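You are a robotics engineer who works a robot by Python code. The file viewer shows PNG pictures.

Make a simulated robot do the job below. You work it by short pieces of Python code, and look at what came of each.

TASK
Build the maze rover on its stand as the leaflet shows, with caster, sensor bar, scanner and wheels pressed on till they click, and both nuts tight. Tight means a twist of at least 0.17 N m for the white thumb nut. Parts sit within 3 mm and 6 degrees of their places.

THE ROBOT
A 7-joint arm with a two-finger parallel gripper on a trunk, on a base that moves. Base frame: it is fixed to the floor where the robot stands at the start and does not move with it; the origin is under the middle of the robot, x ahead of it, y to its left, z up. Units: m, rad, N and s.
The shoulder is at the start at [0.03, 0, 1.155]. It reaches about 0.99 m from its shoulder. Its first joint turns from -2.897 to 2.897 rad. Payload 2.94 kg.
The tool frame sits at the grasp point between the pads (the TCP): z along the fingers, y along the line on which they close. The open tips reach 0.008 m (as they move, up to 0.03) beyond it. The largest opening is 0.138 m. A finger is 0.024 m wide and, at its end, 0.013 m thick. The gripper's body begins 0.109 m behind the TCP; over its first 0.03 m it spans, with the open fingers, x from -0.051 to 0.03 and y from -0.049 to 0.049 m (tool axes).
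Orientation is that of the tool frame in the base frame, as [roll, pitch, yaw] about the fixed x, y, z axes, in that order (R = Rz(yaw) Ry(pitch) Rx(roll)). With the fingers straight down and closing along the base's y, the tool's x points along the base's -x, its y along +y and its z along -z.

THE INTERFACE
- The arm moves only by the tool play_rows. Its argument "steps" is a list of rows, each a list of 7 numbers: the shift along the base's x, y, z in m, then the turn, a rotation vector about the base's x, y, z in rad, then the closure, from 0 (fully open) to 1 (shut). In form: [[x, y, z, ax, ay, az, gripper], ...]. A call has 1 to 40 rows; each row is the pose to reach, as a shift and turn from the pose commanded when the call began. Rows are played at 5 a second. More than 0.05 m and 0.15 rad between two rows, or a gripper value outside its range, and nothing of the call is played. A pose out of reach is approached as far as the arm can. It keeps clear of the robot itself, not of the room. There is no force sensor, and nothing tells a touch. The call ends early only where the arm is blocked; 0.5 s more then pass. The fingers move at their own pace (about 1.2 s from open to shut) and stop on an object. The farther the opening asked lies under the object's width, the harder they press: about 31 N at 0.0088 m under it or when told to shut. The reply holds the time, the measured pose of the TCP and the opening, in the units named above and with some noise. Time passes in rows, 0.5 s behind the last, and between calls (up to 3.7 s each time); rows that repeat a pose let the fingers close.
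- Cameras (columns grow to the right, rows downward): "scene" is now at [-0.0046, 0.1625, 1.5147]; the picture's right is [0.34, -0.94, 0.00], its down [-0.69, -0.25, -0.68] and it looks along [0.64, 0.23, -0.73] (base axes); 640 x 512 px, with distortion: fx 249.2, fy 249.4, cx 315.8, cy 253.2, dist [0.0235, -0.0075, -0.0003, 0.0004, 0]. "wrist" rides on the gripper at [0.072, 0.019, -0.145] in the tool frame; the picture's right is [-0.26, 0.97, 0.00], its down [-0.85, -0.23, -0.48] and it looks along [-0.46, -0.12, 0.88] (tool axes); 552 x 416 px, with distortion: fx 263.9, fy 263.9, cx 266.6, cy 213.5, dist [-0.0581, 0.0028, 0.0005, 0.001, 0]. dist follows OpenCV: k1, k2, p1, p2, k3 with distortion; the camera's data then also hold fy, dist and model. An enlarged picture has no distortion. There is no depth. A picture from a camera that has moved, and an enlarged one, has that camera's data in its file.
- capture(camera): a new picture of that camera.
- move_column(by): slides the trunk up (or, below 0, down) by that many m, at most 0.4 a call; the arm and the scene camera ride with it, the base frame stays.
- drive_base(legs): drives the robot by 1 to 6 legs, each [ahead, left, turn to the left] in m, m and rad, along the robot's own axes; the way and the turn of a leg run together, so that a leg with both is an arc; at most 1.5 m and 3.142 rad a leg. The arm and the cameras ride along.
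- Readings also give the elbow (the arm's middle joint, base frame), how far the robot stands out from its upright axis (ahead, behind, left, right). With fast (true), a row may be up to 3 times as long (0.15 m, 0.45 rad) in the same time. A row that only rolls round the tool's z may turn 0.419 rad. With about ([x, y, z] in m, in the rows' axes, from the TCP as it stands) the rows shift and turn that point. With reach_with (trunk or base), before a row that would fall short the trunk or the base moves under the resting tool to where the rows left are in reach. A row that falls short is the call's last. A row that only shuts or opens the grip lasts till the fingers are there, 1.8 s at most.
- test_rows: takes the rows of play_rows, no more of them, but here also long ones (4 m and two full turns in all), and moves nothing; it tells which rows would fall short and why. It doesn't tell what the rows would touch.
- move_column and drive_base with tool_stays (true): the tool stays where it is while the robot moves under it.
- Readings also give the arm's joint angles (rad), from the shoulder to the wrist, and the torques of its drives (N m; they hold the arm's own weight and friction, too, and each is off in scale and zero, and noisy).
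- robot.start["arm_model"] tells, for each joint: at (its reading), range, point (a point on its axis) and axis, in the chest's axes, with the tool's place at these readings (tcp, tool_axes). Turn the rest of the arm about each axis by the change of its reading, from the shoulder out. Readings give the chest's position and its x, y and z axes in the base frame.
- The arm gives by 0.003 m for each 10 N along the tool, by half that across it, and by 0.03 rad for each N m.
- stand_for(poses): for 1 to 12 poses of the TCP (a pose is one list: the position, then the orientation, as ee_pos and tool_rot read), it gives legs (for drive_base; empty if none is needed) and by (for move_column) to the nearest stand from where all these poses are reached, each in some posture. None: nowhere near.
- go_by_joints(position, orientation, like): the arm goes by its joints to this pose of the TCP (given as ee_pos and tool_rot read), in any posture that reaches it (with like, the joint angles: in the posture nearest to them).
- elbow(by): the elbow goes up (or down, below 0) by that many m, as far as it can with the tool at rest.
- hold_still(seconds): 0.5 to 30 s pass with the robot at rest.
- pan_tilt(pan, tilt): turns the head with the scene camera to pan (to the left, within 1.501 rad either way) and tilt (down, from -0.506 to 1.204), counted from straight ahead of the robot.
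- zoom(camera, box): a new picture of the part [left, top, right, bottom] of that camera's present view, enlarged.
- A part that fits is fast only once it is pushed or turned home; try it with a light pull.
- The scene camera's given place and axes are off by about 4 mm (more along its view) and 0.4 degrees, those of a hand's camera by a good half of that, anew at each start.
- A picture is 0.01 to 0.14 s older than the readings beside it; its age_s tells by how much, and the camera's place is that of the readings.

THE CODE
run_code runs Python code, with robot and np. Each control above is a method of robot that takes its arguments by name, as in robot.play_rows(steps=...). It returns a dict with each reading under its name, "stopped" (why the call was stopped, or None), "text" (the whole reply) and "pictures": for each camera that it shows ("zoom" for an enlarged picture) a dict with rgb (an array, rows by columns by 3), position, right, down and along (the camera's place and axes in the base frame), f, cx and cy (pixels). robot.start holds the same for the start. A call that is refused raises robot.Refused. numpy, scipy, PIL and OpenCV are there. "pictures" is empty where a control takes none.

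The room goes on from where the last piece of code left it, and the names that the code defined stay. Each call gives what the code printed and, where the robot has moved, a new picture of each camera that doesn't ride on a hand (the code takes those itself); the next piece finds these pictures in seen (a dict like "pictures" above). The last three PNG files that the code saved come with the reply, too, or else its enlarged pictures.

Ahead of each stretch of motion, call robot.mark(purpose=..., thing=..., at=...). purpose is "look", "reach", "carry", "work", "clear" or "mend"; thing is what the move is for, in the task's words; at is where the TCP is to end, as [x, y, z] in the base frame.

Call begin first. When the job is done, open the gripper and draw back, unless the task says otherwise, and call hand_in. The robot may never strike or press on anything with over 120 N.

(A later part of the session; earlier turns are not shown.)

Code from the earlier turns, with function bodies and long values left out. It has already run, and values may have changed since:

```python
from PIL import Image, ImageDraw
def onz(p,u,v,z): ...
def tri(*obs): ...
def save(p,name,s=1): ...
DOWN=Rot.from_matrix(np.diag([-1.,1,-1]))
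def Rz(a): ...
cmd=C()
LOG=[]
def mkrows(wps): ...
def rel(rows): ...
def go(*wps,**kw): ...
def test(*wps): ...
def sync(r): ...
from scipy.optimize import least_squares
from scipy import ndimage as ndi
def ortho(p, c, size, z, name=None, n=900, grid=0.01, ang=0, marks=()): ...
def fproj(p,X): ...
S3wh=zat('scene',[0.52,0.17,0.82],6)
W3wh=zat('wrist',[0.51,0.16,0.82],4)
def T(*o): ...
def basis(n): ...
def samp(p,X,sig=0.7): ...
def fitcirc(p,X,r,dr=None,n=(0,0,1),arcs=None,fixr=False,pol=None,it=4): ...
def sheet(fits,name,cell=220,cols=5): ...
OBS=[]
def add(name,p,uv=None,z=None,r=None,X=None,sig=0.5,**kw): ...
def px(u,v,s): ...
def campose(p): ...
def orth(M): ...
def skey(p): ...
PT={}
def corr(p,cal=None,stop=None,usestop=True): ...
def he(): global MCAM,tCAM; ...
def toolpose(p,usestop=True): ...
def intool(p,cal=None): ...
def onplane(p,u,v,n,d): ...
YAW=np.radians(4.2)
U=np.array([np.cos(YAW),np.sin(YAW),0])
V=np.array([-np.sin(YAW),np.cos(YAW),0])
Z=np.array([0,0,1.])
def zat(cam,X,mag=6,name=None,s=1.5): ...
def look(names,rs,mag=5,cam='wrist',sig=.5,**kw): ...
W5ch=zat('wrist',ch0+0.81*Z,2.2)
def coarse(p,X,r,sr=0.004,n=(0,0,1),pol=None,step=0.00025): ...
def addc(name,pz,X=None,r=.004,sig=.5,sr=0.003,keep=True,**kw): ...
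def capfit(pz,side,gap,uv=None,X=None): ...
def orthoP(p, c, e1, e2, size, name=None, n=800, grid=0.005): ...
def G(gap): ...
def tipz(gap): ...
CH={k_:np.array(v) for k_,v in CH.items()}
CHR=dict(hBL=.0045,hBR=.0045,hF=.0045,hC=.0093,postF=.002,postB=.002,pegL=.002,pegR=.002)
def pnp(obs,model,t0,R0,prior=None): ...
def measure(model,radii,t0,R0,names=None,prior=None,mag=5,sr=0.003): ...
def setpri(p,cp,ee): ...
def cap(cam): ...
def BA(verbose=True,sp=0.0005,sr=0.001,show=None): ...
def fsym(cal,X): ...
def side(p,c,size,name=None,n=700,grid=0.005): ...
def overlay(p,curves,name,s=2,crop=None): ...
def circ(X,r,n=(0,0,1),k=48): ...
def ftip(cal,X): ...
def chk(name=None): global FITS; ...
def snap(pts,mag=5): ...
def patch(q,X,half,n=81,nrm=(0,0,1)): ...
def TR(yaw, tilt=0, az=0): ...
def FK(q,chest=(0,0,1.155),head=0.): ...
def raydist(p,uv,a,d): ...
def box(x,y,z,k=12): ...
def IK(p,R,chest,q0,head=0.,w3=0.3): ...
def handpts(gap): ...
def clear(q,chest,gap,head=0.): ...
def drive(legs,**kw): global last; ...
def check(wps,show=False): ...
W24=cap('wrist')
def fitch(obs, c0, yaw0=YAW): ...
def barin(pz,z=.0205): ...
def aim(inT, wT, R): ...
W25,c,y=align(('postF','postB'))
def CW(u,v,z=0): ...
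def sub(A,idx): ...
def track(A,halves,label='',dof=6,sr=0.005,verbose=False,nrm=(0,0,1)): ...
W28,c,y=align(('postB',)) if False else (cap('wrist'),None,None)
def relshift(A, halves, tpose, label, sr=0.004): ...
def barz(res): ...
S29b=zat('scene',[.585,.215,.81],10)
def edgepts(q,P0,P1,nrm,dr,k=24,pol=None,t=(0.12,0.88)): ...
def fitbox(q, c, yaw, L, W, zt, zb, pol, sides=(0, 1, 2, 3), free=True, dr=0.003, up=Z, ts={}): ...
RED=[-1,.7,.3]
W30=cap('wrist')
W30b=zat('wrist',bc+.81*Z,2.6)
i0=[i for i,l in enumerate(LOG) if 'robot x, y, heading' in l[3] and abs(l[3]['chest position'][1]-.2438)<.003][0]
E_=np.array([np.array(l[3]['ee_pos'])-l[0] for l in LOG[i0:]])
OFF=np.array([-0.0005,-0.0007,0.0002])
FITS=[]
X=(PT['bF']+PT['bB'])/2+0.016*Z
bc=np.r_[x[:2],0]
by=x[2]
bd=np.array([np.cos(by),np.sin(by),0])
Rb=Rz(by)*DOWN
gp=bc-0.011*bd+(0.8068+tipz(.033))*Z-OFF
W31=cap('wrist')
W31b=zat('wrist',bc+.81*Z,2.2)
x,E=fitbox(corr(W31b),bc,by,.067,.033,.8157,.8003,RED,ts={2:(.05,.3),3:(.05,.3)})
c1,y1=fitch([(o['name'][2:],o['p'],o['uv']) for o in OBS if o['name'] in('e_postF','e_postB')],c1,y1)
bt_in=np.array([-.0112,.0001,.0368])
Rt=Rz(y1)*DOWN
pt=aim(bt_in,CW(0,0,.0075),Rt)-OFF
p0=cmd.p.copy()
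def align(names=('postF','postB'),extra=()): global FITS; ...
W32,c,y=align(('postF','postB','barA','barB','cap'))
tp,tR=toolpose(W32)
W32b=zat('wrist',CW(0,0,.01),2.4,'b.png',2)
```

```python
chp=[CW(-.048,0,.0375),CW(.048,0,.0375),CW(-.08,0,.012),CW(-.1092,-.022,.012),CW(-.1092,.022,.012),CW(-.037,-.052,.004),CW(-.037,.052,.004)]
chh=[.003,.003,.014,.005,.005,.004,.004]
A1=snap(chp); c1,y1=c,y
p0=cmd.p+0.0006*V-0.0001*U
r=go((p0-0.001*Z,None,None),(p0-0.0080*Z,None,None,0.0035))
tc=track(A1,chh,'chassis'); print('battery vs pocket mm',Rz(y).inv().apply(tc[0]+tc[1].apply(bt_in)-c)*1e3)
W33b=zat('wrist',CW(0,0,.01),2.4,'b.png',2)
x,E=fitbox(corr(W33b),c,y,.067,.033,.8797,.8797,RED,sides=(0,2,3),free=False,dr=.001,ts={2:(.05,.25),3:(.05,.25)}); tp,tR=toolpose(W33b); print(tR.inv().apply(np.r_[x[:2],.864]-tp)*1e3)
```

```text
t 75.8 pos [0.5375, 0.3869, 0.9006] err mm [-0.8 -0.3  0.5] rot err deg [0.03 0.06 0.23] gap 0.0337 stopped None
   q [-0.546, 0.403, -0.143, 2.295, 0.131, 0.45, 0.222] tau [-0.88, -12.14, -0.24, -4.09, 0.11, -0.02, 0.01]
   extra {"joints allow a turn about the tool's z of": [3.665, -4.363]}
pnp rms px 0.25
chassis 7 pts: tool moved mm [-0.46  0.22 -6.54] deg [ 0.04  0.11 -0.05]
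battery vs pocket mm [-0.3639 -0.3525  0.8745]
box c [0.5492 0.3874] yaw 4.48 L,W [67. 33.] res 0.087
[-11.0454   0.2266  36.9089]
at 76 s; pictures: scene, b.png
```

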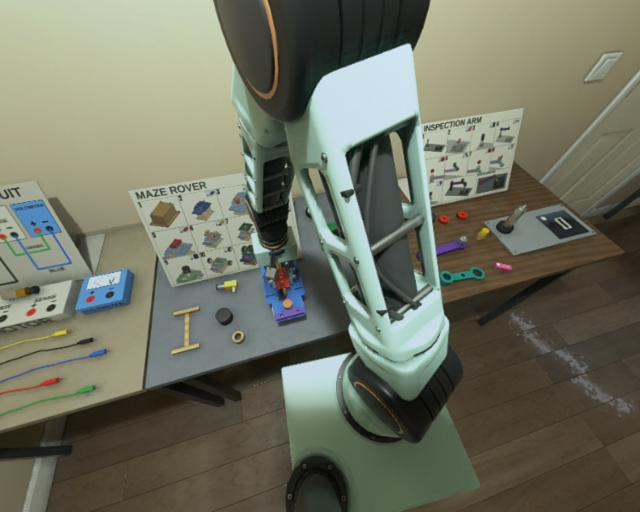

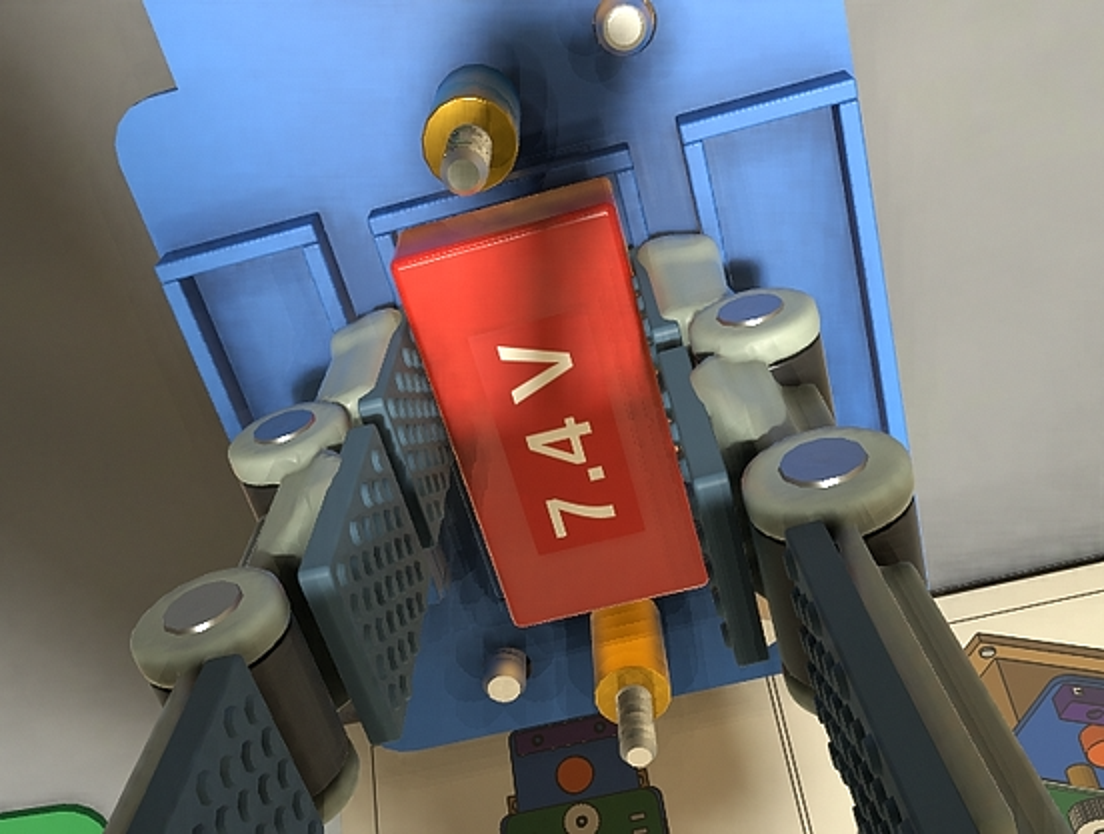

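```python
W33m=zat('wrist',[.60,.545,.81],4,'a.png',2); W33m2=zat('wrist',[.70,.07,.81],5,'b.png',1.5)
S33m=zat('scene',[.60,.545,.81],12,'c.png',1.5)
```

```text
at 76 s; pictures: a.png, b.png, c.png
```

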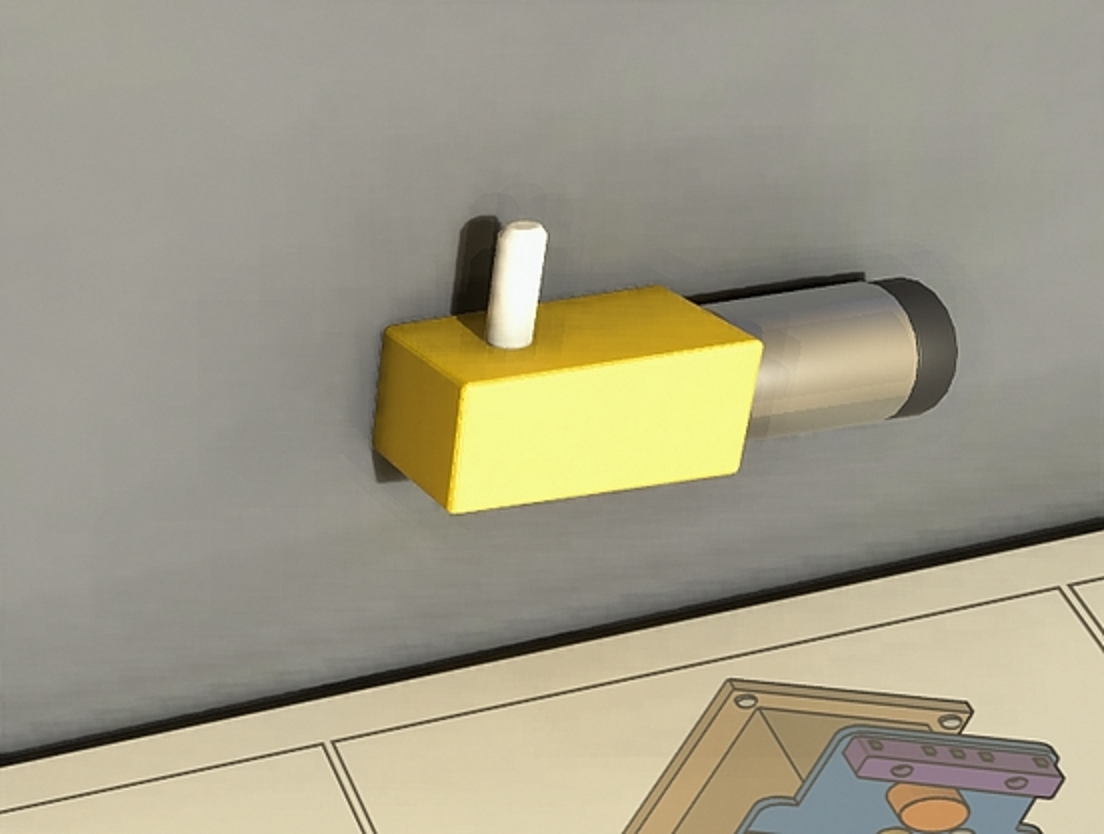

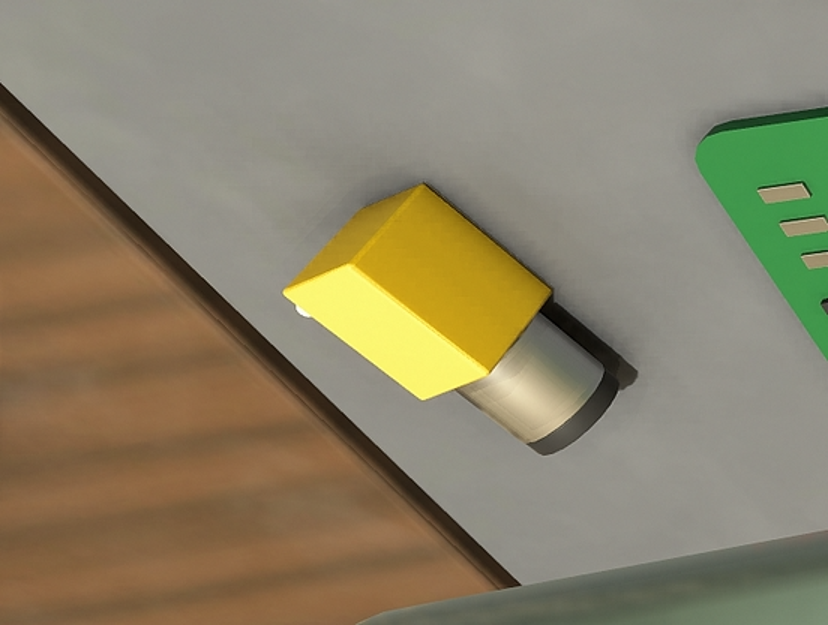

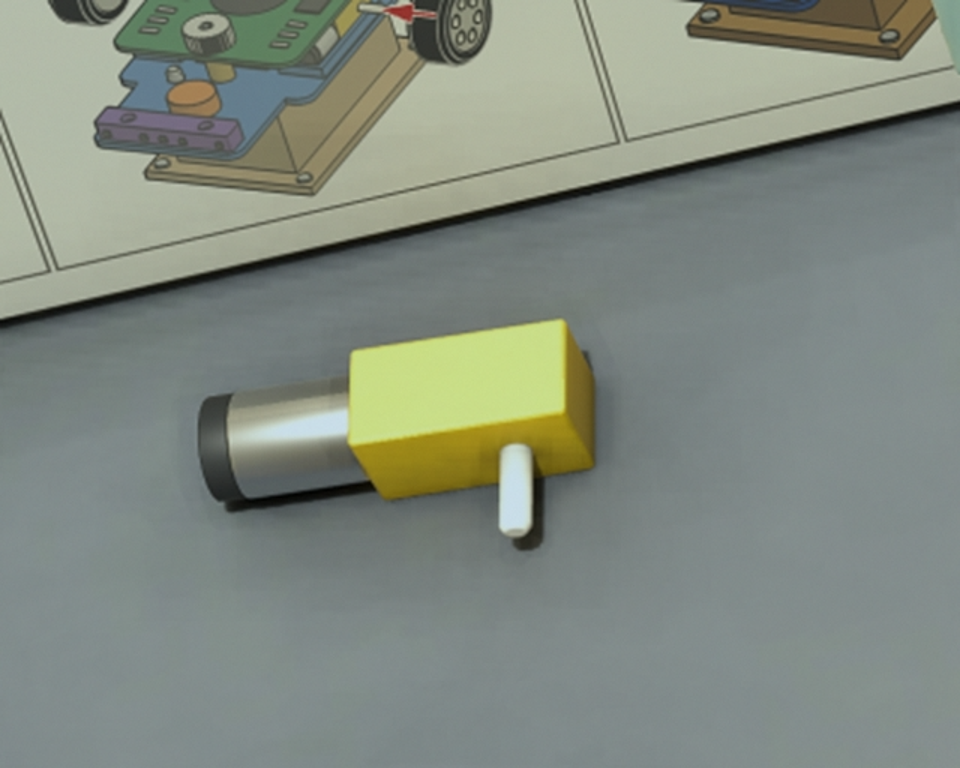

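```python
qw,qs=corr(W33m),corr(S33m)
for n,a,b in (('top rear shaftside',(461,383),(564,414)),('top front shaftside',(763,341),(350,445)),('top front other',(738,474),(351,351)),('top rear other',(450,515),(565,319)),('bot rear shaftside',(385,326),(595,467)),('bot front shaftside',(661,285),(385,499)),('shaft tip',(525,226),(515,532))):
    X,e=tri((qw,*px(*a,2)),(qs,*px(*b,1.5))); print(n,np.round(X,4),e,'at z',np.round(onz(qw,*px(*a,2),.822 if 'top' in n else .800 if 'bot' in n else .811),4),np.round(onz(qs,*px(*b,1.5),.822 if 'top' in n else .800 if 'bot' in n else .811),4))
YEL=[-.5,-.5,1]
q2=corr(W33m2)
for n,a,z in (('top rear inner',(353,264),.822),('top front inner',(489,375),.822),('top front outer',(422,401),.822),('top rear outer',(282,291),.822),('bot rear inner',(423,182),.8),('bot front inner',(553,291),.8)): print(n,onz(q2,*px(*a,1.5),z))
```

```text
top rear shaftside [0.5854 0.5286 0.8218] [0.0, 0.0] at z [0.5852 0.5285 0.822 ] [0.5853 0.5286 0.822 ]
top front shaftside [0.5857 0.5643 0.8235] [0.0001, 0.0001] at z [0.5865 0.5654 0.822 ] [0.5865 0.5647 0.822 ]
top front other [0.6045 0.5643 0.8232] [0.0001, 0.0001] at z [0.6053 0.5652 0.822 ] [0.6052 0.5647 0.822 ]
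top rear other [0.603  0.5275 0.8242] [0.0, 0.0] at z [0.6044 0.5287 0.822 ] [0.6043 0.528  0.822 ]
bot rear shaftside [0.5844 0.5278 0.8036] [0.0, 0.0] at z [0.5862 0.5296 0.8   ] [0.5865 0.5286 0.8   ]
bot front shaftside [0.5857 0.5641 0.8031] [0.0, 0.0] at z [0.5872 0.5661 0.8   ] [0.5875 0.565  0.8   ]
shaft tip [0.5692 0.5395 0.813 ] [0.0001, 0.0001] at z [0.5702 0.5407 0.811 ] [0.5702 0.5399 0.811 ]
top rear inner [0.6755 0.0768 0.822 ]
top front inner [0.7108 0.0849 0.822 ]
top front outer [0.7156 0.0667 0.822 ]
top rear outer [0.6798 0.0584 0.822 ]
bot rear inner [0.6763 0.0744 0.8   ]
bot front inner [0.712  0.0834 0.8   ]
at 76 s; pictures: none, as the robot has not moved
```

```python
robot.mark(purpose='clear',thing='battery',at=list(cmd.p+0.05*Z))
p0=cmd.p.copy()
r=go((None,None,G(0.040)),(p0+0.02*Z,None,G(0.046),0.02),(p0+0.048*Z+0.005*V,TR(-8),G(0.05),0.03),(p0+0.052*Z+0.06*V+0.015*U,TR(-42),G(0.05)))
W34=cap('wrist'); save(W34,'w.png',2); FITS=[]
for n,key in (('f_postF','postF'),('f_postB','postB')):
    X=CW(*CH[key]); addc(n,zat('wrist',X,6),X,r=.002,sr=.003,dr=.0004)
look(['pF','pBR'],[.003,.003],sr=.003,sig=1)
sheet(FITS,'a.png',cols=5,cell=200)
W34b=zat('wrist',CW(0,0,.01),2.6,'b.png',2)
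```

```text
t 78.1 pos [0.5478, 0.4472, 0.9531] err mm [-1.1 -1.   1. ] rot err deg [-0.27 -0.01  0.07] gap 0.0502 stopped None
   q [-0.817, 0.356, -0.3, 2.152, 0.164, 0.658, 1.063] tau [-1.23, -12.45, -0.95, -5.95, -0.08, 0.08, 0.01]
   extra {"joints allow a turn about the tool's z of": [2.793, -5.236]}
at 78 s; pictures: scene, w.png, a.png, b.png
```

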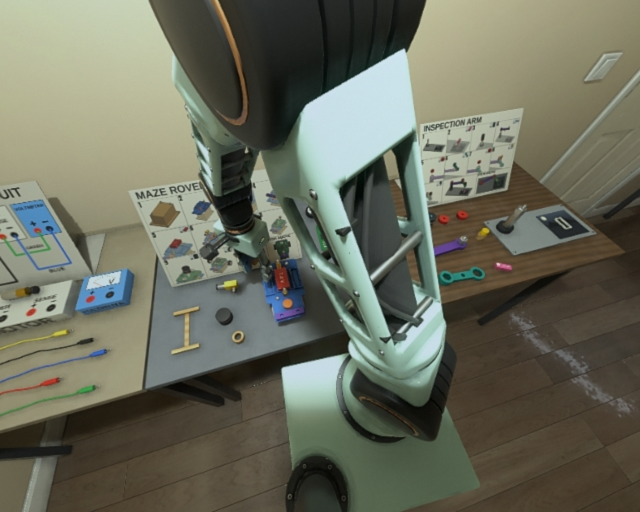

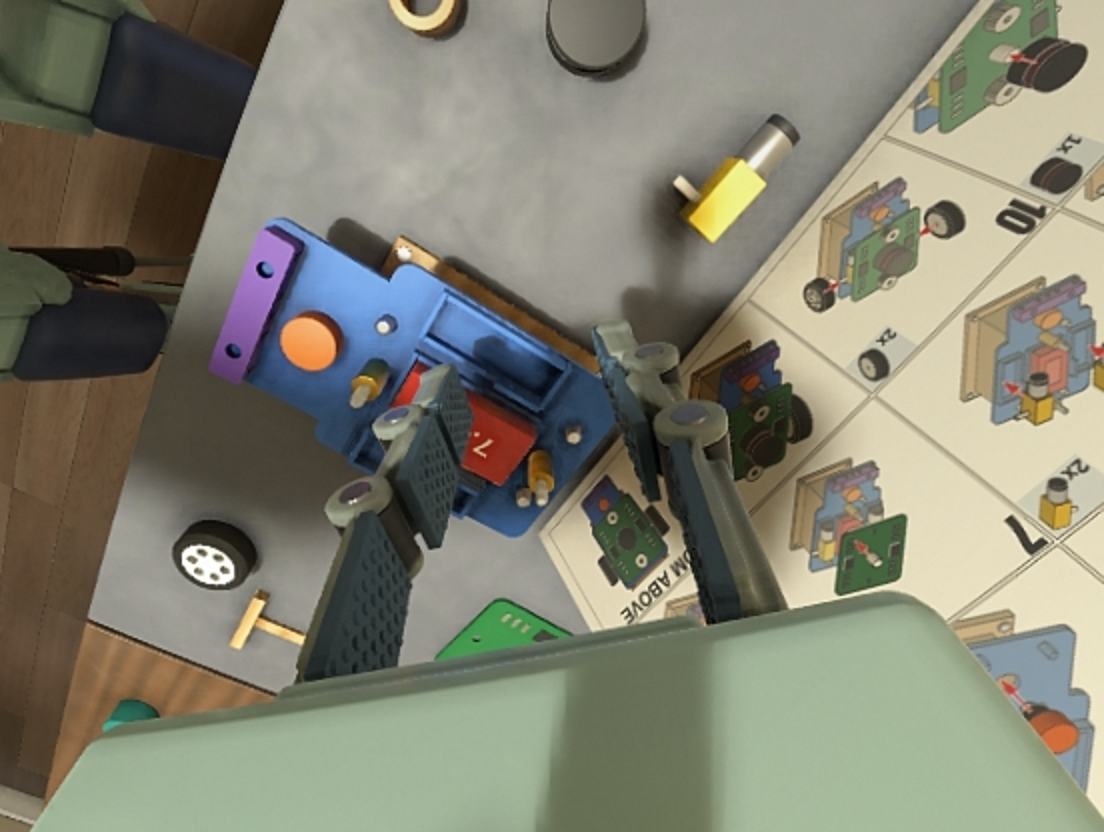

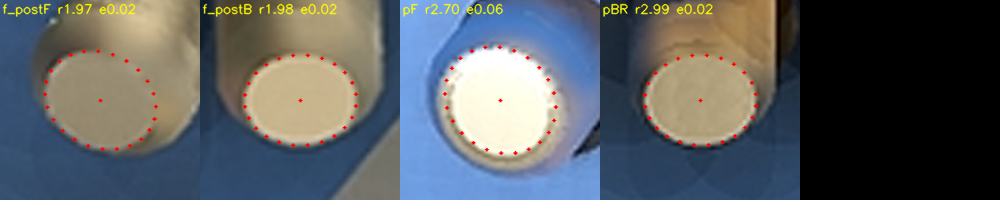

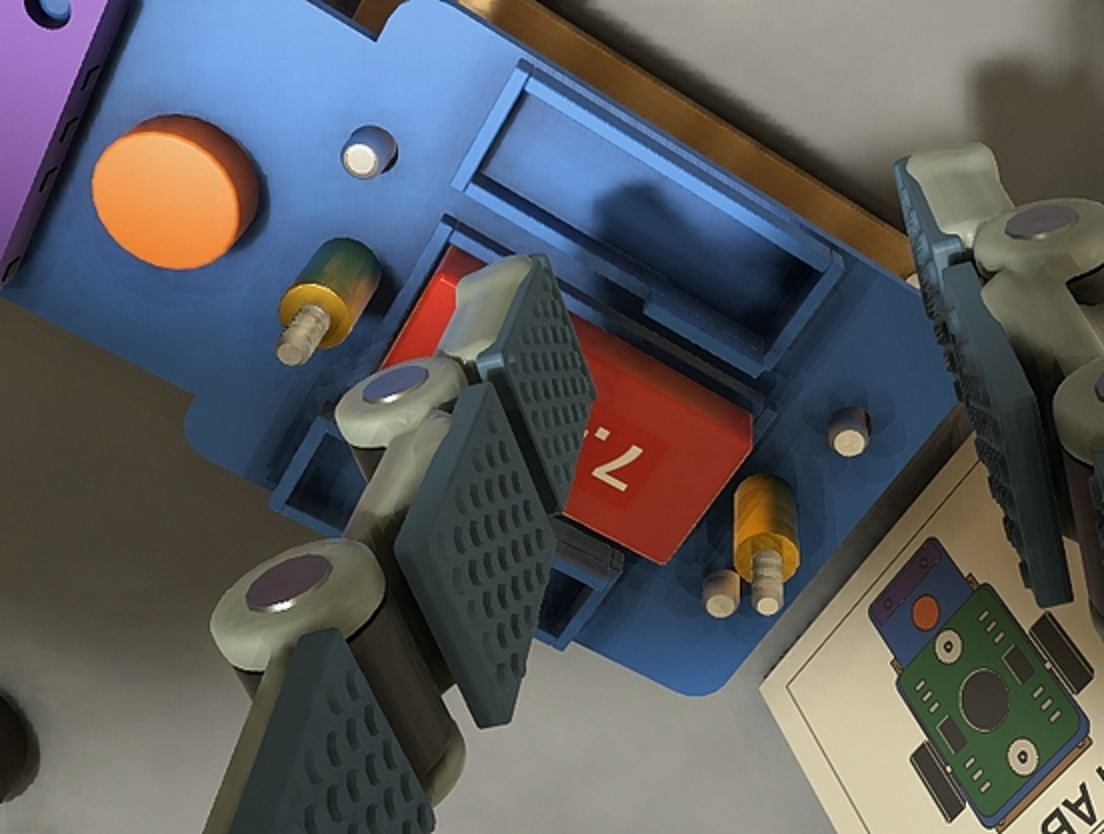

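```python
def inframe(pz,c,y):
    q=dict(corr(pz)); Ri=Rz(y).inv(); q['position']=Ri.apply(q['position']-c)
    for k_ in('right','down','along'): q[k_]=Ri.apply(q[k_])
    return q
c34,y34=fitch([(o['name'][2:],o['p'],o['uv']) for o in OBS if o['name'] in('f_postF','f_postB')],c1,y1)
q34=inframe(W34b,c34,y34); q32=inframe(W32b,c1,y1)
d=PT['postB']-PT['postF']; ch0=(PT['postF']+PT['postB'])/2; ch0[2]=PT['hC'][2]; q5=inframe(W5ch,ch0,np.arctan2(d[1],d[0]))
def o5(a,b): return fproj(q5,np.array([a*1e-3,b*1e-3,.004]))[0]
for n,a,b in (('L front outer',(520,66),(-38.6,54.0)),('L front inner-side',(452,186),(-38.6,28.2)),('L rear outer',(845,259),(31.9,53.8)),('L front inside corner',(526,88),(-35.8,51.2)),('L rear inside corner',(826,267),(28.9,51.0)),('bat wall front L',(441,221),(-37.3,20.1)),('tab front',(643,313),(5.8,28.6))):
    X,e=tri((q34,*px(*a,2)),(q5,*o5(*b))); print(n,np.round(X*1e3,1),e)
print('battery top corners at 16 mm',onz(q34,*px(750,444,2),.016)*1e3,onz(q34,*px(666,565,2),.016)*1e3,onz(q34,*px(439,268,2),.016)*1e3)
Image.fromarray(np.hstack([orthoP(q34,[0,.02,.006],[0,-1,0],[-1,0,0],.09,n=700),orthoP(q5,[0,.02,.006],[0,-1,0],[-1,0,0],.09,n=700)])).save('a.png')
```

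```text
res [-0.3 -0.2  0.3  0.3]
L front outer [-38.8  53.8   5.2] [0.0001, 0.0001]
L front inner-side [-38.8  28.1   5.7] [0.0002, 0.0002]
L rear outer [30.7 54.2  4.3] [0.0011, 0.0011]
L front inside corner [-36.   51.    5.3] [0.0001, 0.0001]
L rear inside corner [28.1 51.2  4.3] [0.0006, 0.0006]
bat wall front L [-37.3  20.1   4. ] [0.0, 0.0]
tab front [ 2.1 28.2 12.8] [0.0, 0.0]
battery top corners at 16 mm [32.8904 17.0954 16.    ] [ 34.038  -15.7815  16.    ] [-33.6098  17.2615  16.    ]
at 78 s; pictures: a.png
```

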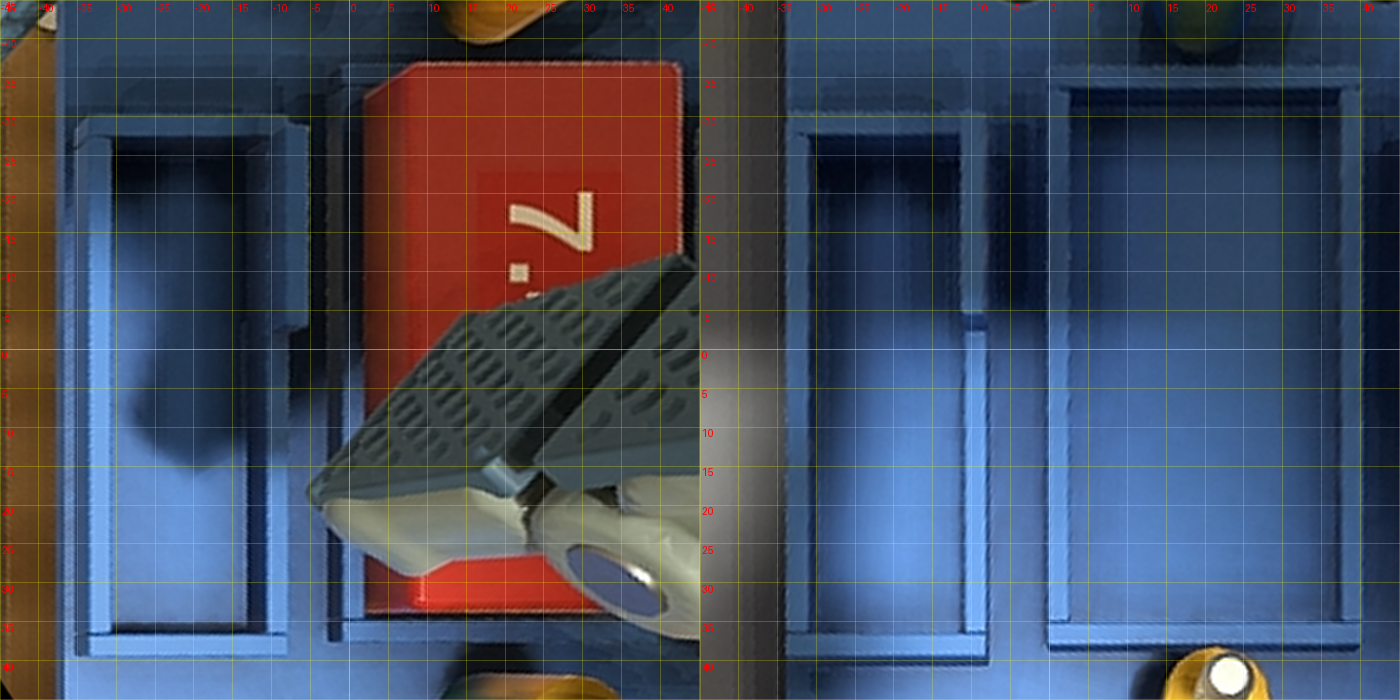

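```python
W34m=zat('wrist',[.595,.555,.81],4)
x,E=fitbox(corr(W34m),[.5955,.5465],np.radians(88.3),.037,.019,.8218,.8003,YEL,sides=(1,2,3),free=True,dr=.002,ts={2:(.55,.92)})
m1=np.r_[x[:2],0]; my=x[2]; md=np.array([np.cos(my),np.sin(my),0])
Rm=Rz(my-np.pi)*DOWN
gp=m1+0.004*md+(0.8172+tipz(.019))*Z-OFF
robot.mark(purpose='reach',thing='right motor',at=list(gp))
r=go((gp+0.07*Z-0.03*V-0.012*U,TR(-78),G(.042)),(gp+0.025*Z,Rm,G(.036),.03))
W35=cap('wrist'); save(W35,'w.png',2); W35m=zat('wrist',m1+.012*md+.81*Z,3)
x,E=fitbox(corr(W35m),m1,my,.037,.019,.8218,.8003,YEL,free=True,dr=.002,sides=(1,2,3)); overlay(W35m,E,'a.png')
orthoP(corr(W35m),m1+.8218*Z,np.cross(md,Z),-md,.1,'b.png',n=1000);
```

```text
box c [0.5954 0.5471] yaw 88.49 L,W [37.   18.56] res 0.034
t 80.5 pos [0.5964, 0.55, 0.8716] err mm [ 0.4 -1.8  0.4] rot err deg [ 0.22 -0.21  0.03] gap 0.0357 stopped None
   q [-1.023, 0.749, -0.442, 1.824, 0.483, 0.672, 1.897] tau [-0.05, -18.2, -2.27, -5.19, 0.07, -0.09, -0.09]
   extra {"joints allow a turn about the tool's z of": [1.571, -6.109]}
box c [0.5964 0.5477] yaw 88.65 L,W [37.   17.79] res 0.029
at 81 s; pictures: scene, w.png, a.png, b.png
```

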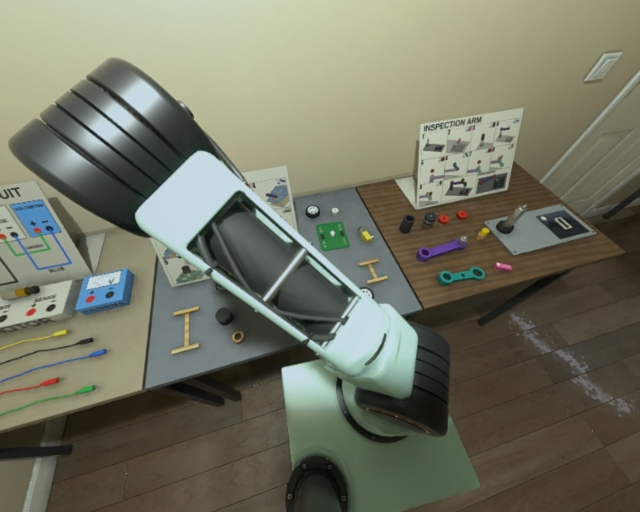

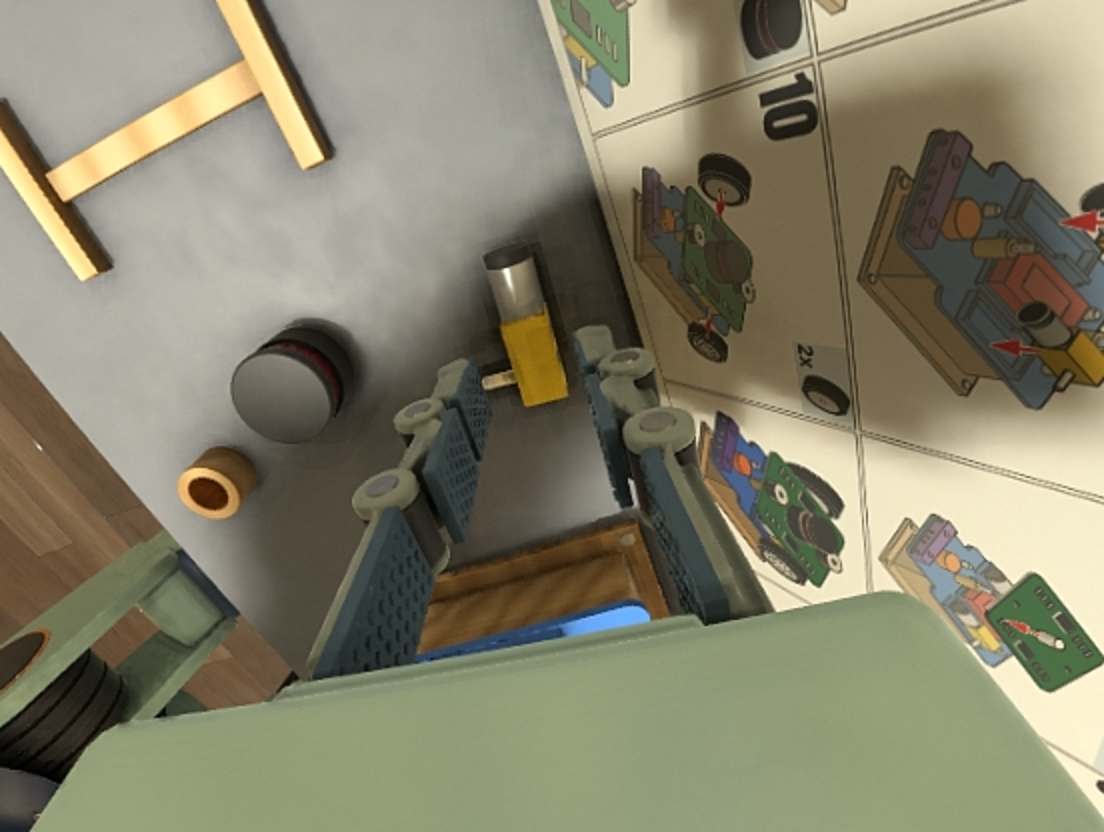

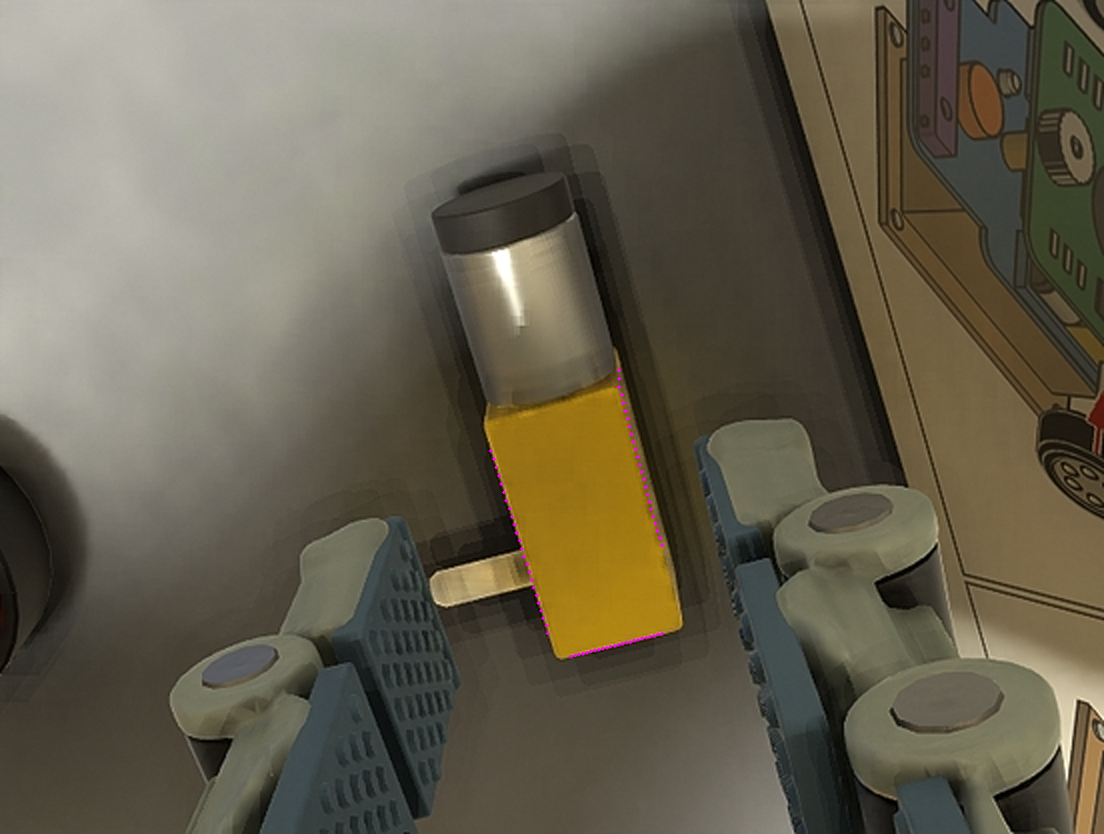

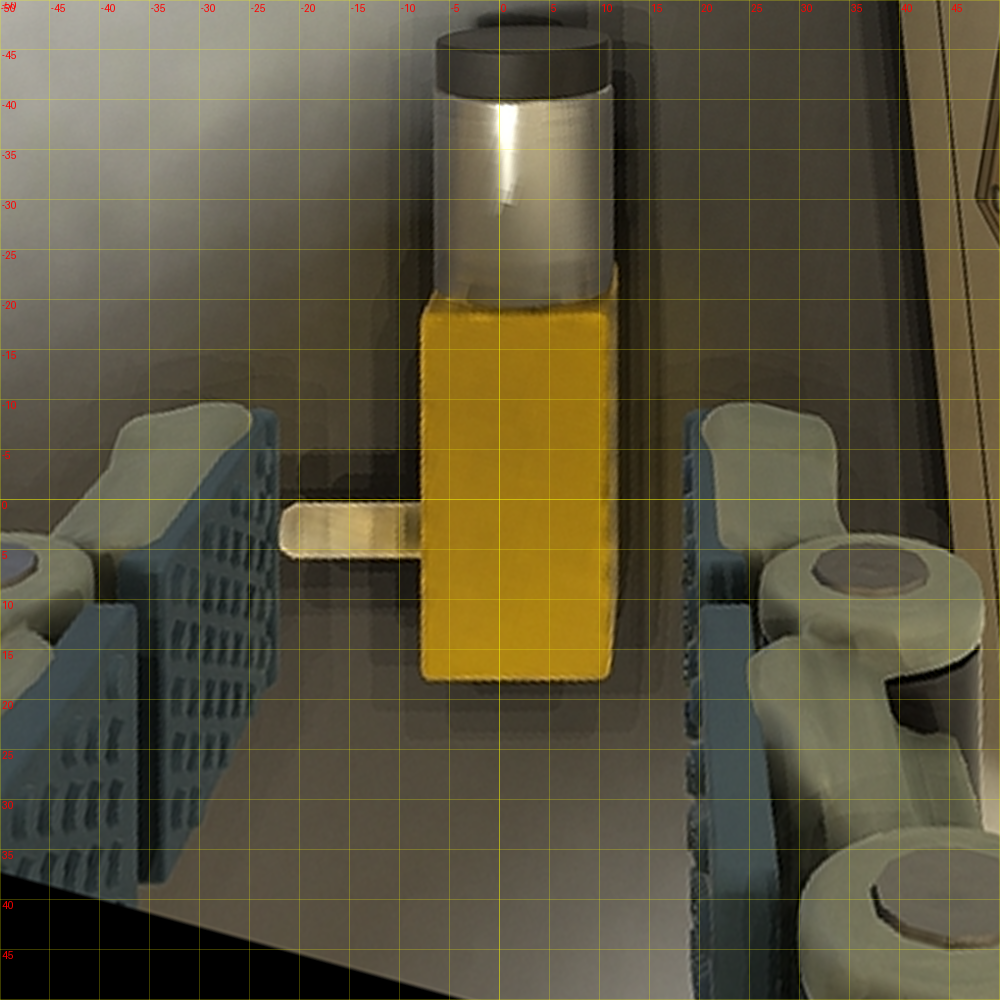

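```python
tp,tR=toolpose(W35)
mc=m1+0.0016*np.cross(md,Z)+0.0004*md
gp=cmd.p+((mc+0.004*md)-tp)*[1,1,0]*0.7+((m1+0.004*md-OFF)-cmd.p)*[1,1,0]*0.3; gp[2]=0.8172+tipz(.019)-0.0003
print(gp-cmd.p)
r=go((gp,None,G(.033),.013),(None,None,G(.008)),(None,None,None))
W36=cap('wrist'); tp,tR=toolpose(W36); W36m=zat('wrist',m1+.012*md+.81*Z,3)
zt=tp[2]-.822; print('top in tool z',zt)
orthoP(intool(W36m),[0,0,zt],[0,1,0],[-1,0,0],.1,'b.png',n=1000);
```

```text
[ 0.001   0.0005 -0.0251]
t 82.2 pos [0.5971, 0.5503, 0.8471] err mm [ 0.1 -2.1  1. ] rot err deg [ 0.11 -0.09  0.03] gap 0.0192 stopped None
   q [-0.998, 0.803, -0.414, 1.812, 0.508, 0.634, 1.878] tau [-0.43, -18.72, -3.22, -5.2, 0.0, -0.01, -0.04]
   extra {"joints allow a turn about the tool's z of": [1.571, -6.109]}
top in tool z 0.024545505847908045
at 82 s; pictures: scene, b.png
```

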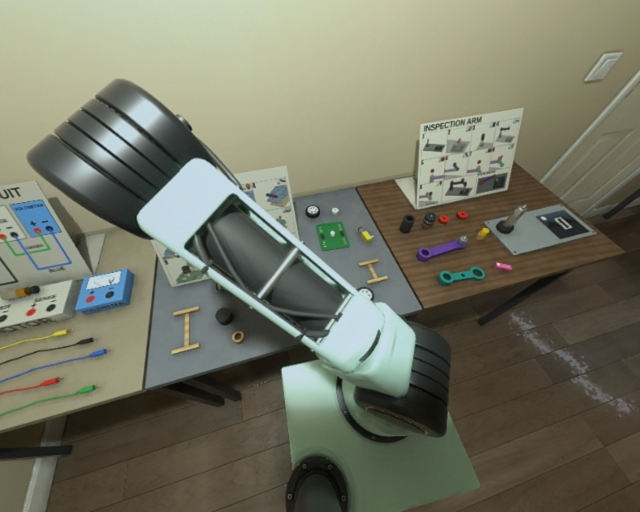

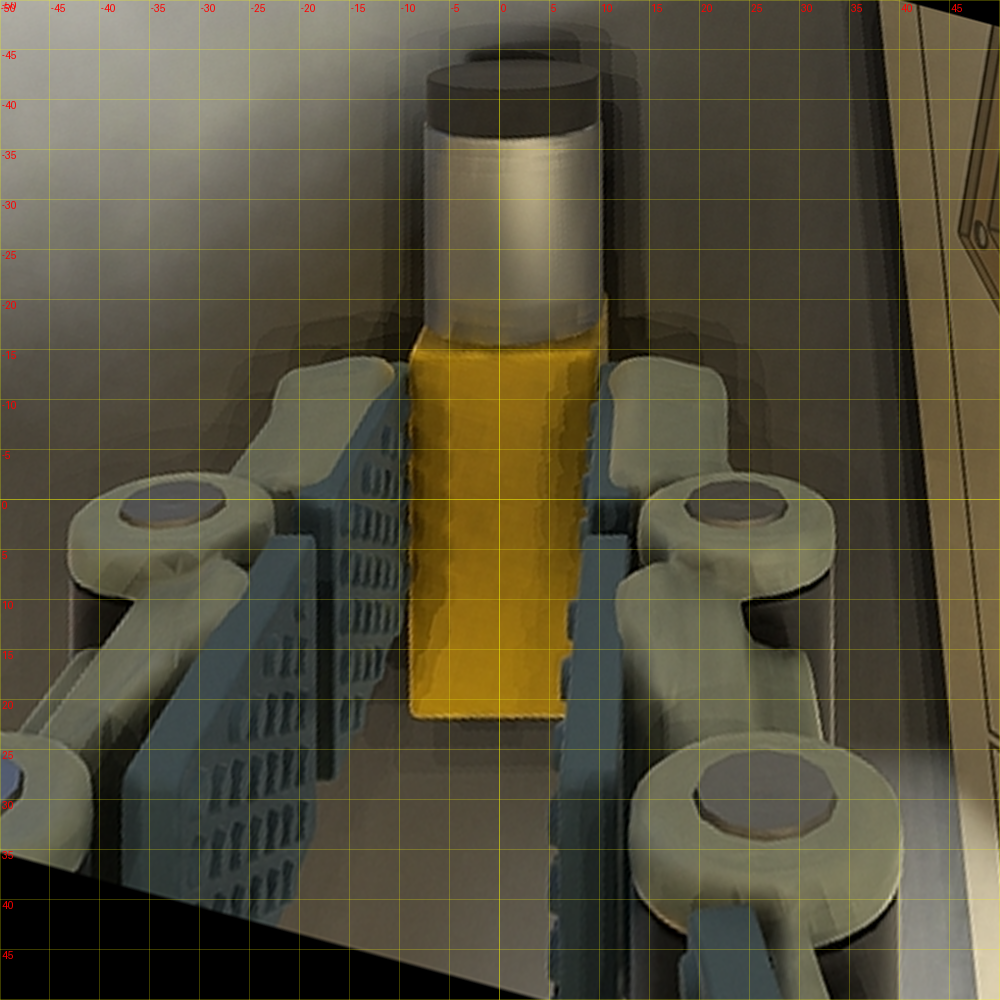

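```python
mo_in=np.array([.0094,.0002,.0465]); c1,y1=c34,y34
Rt=Rz(y1)*DOWN
pt=aim(mo_in,CW(-.00445,-.0412,.0145),Rt)-OFF
robot.mark(purpose='carry',thing='right motor',at=list(pt-0.0145*Z))
p0=cmd.p.copy()
r=go((p0+0.025*Z,None,None,0.025),(p0+0.09*Z-0.035*V-0.02*U,TR(-70),None),(pt+0.042*Z+0.085*V,TR(-35),None),(pt+0.038*Z+0.012*V,TR(-4),None),(pt+0.018*Z,Rt,None,0.025),(pt,None,None,0.012))
W37,c,y=align(('postF','postB','barA','barB','cap')); tp,tR=toolpose(W37); save(W37,'w.png',2)
print('motor vs pocket mm',Rz(y).inv().apply(tp+tR.apply(mo_in)-c)*1e3-[-4.45,-41,0],'deg',np.degrees((tR*(Rz(y)*DOWN).inv()).as_rotvec()))
sheet(FITS,'a.png',cols=5,cell=200); W37m=zat('wrist',tp+tR.apply([.01,0,.03]),3)
orthoP(intool(W37m),[0,0,zt],[0,1,0],[-1,0,0],.1,'b.png',n=1000);
```

```text
t 86.0 pos [0.5585, 0.3456, 0.9237] err mm [ 0.9 -1.5 -1.1] rot err deg [-0.01 -0.29 -0.18] gap 0.0192 stopped None
   q [-0.489, 0.349, -0.215, 2.279, 0.145, 0.522, 0.093] tau [-0.58, -12.96, -0.54, -5.2, -0.03, 0.08, 0.03]
   extra {"joints allow a turn about the tool's z of": [3.84, -4.189]}
res [  0.1  -0.4   0.2   0.5   0.   -2.1 -17.5  51.3   1.3  -0.1]
motor vs pocket mm [-0.2019 -0.4437 13.9811] deg [-0.0106 -0.0805 -0.2315]
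at 86 s; pictures: scene, w.png, a.png, b.png
```

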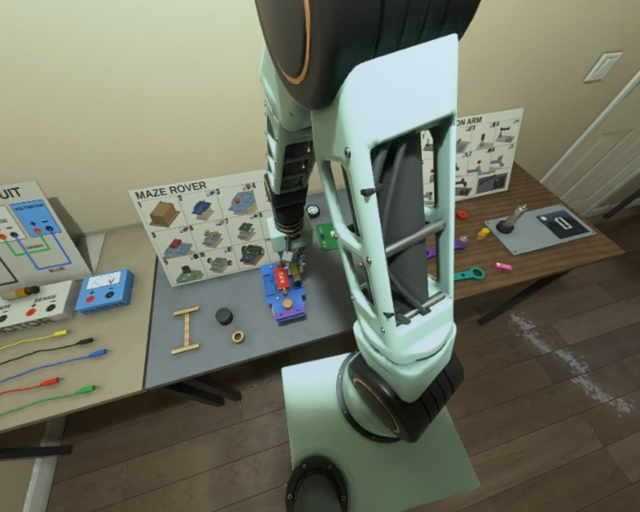

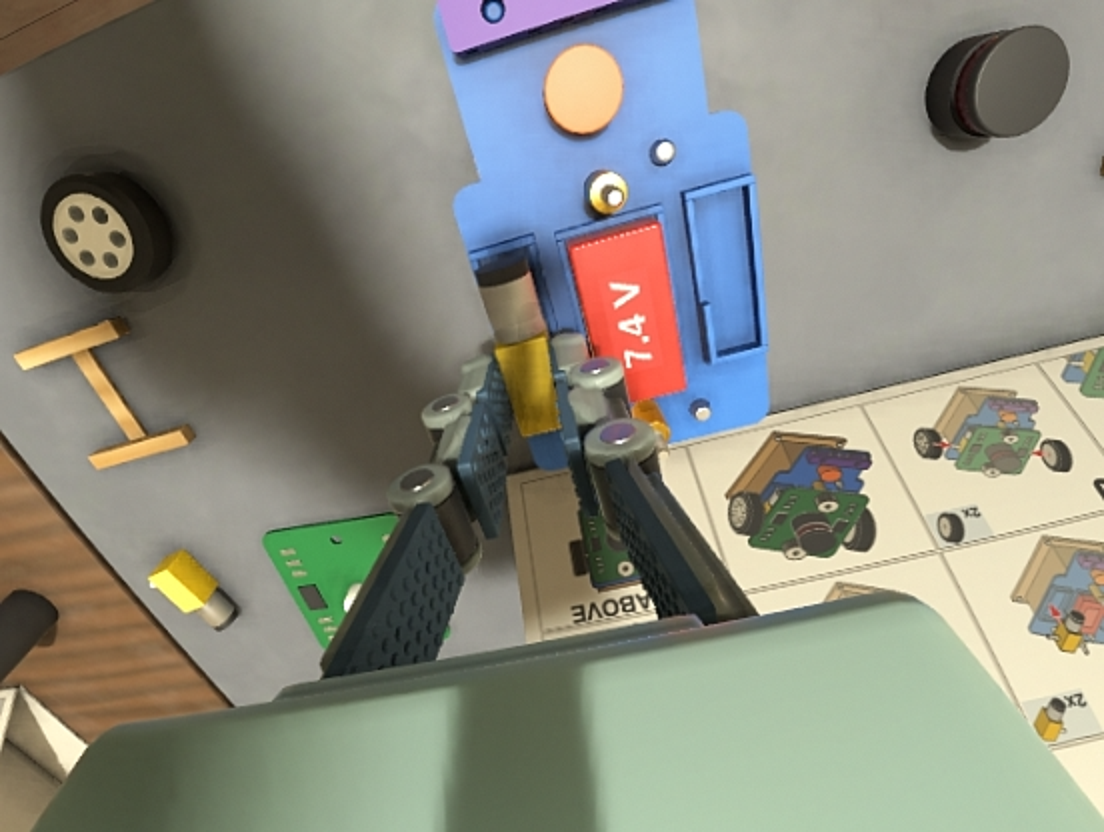

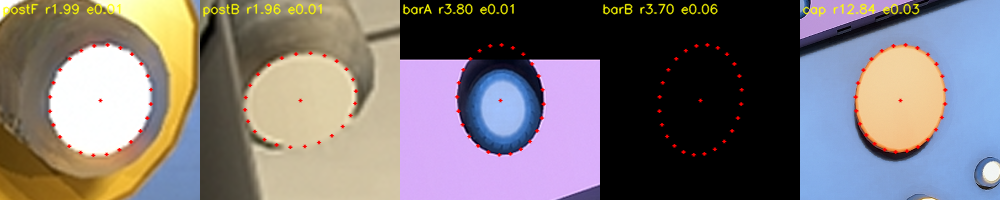

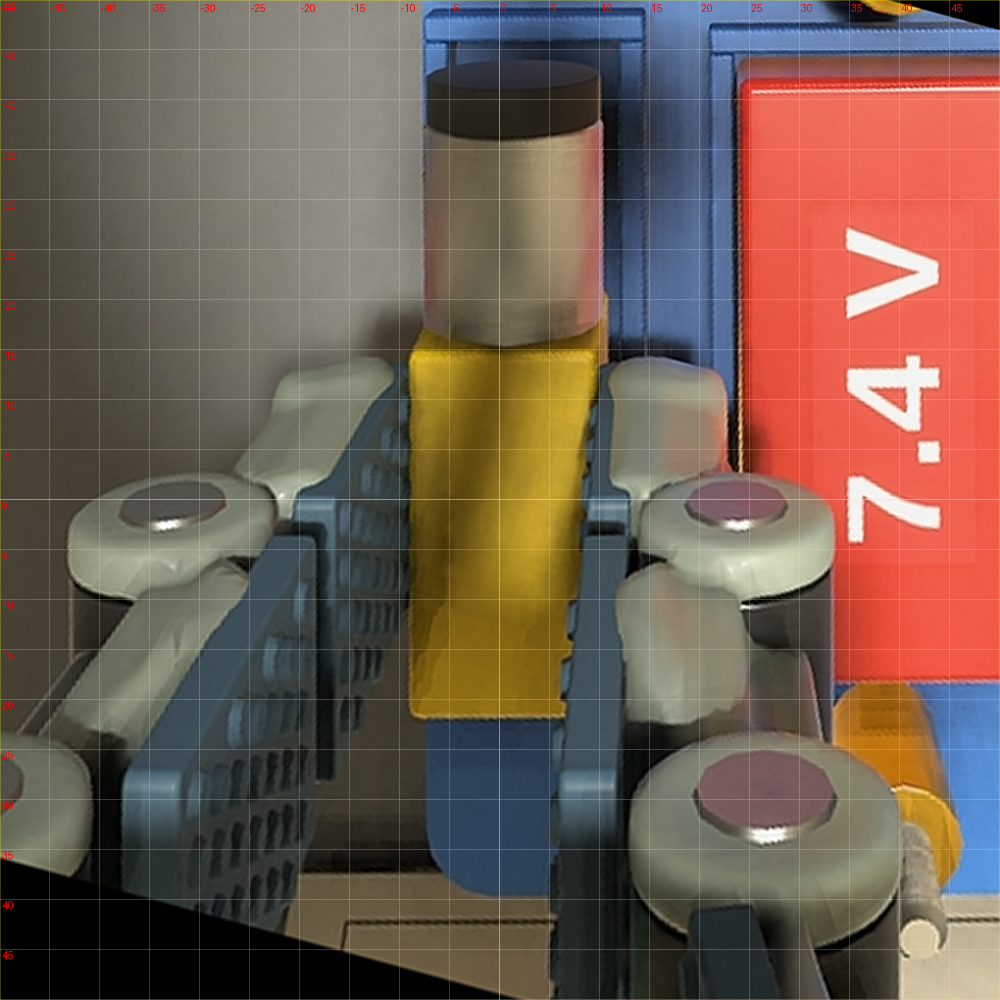

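```python
c1,y1=c,y
chp=[CW(-.048,0,.0375),CW(-.08,0,.012),CW(-.037,.052,.006),CW(.029,.052,.006),CW(-.062,-.042,0),CW(-.0335,.0165,.016),CW(.033,.0165,.016)]
chh=[.003,.014,.004,.004,.004,.003,.003]
A1=snap(chp)
p0=cmd.p+0.0004*V+0.0002*U
r=go((p0-0.001*Z,Rz(np.radians(.2))*cmd.R,None),(p0-0.0145*Z,None,None,0.0045))
tc=track(A1,chh,'chassis'); print('motor vs pocket mm',Rz(y).inv().apply(tc[0]+tc[1].apply(mo_in)-c)*1e3-[-4.45,-41,0])
tp,tR=toolpose(cap('wrist')); W38m=zat('wrist',tp+tR.apply([.01,0,.03]),3)
orthoP(intool(W38m),[0,0,zt],[0,1,0],[-1,0,0],.1,'b.png',n=1000);
```

```text
t 87.2 pos [0.5579, 0.3467, 0.9165] err mm [ 0.2 -0.8  6.2] rot err deg [-0.08 -0.87  0.07] gap 0.0192 stopped None
   q [-0.482, 0.368, -0.206, 2.288, 0.152, 0.483, 0.08] tau [-0.57, -6.88, -0.12, -2.66, 0.15, -0.28, -0.08]
   extra {"joints allow a turn about the tool's z of": [3.84, -4.189]}
pnp rms px 0.67
chassis 7 pts: tool moved mm [ 0.83  0.92 -7.51] deg [-0.01 -0.72  0.5 ]
motor vs pocket mm [1.2776 0.2864 6.3542]
at 87 s; pictures: scene, b.png
```

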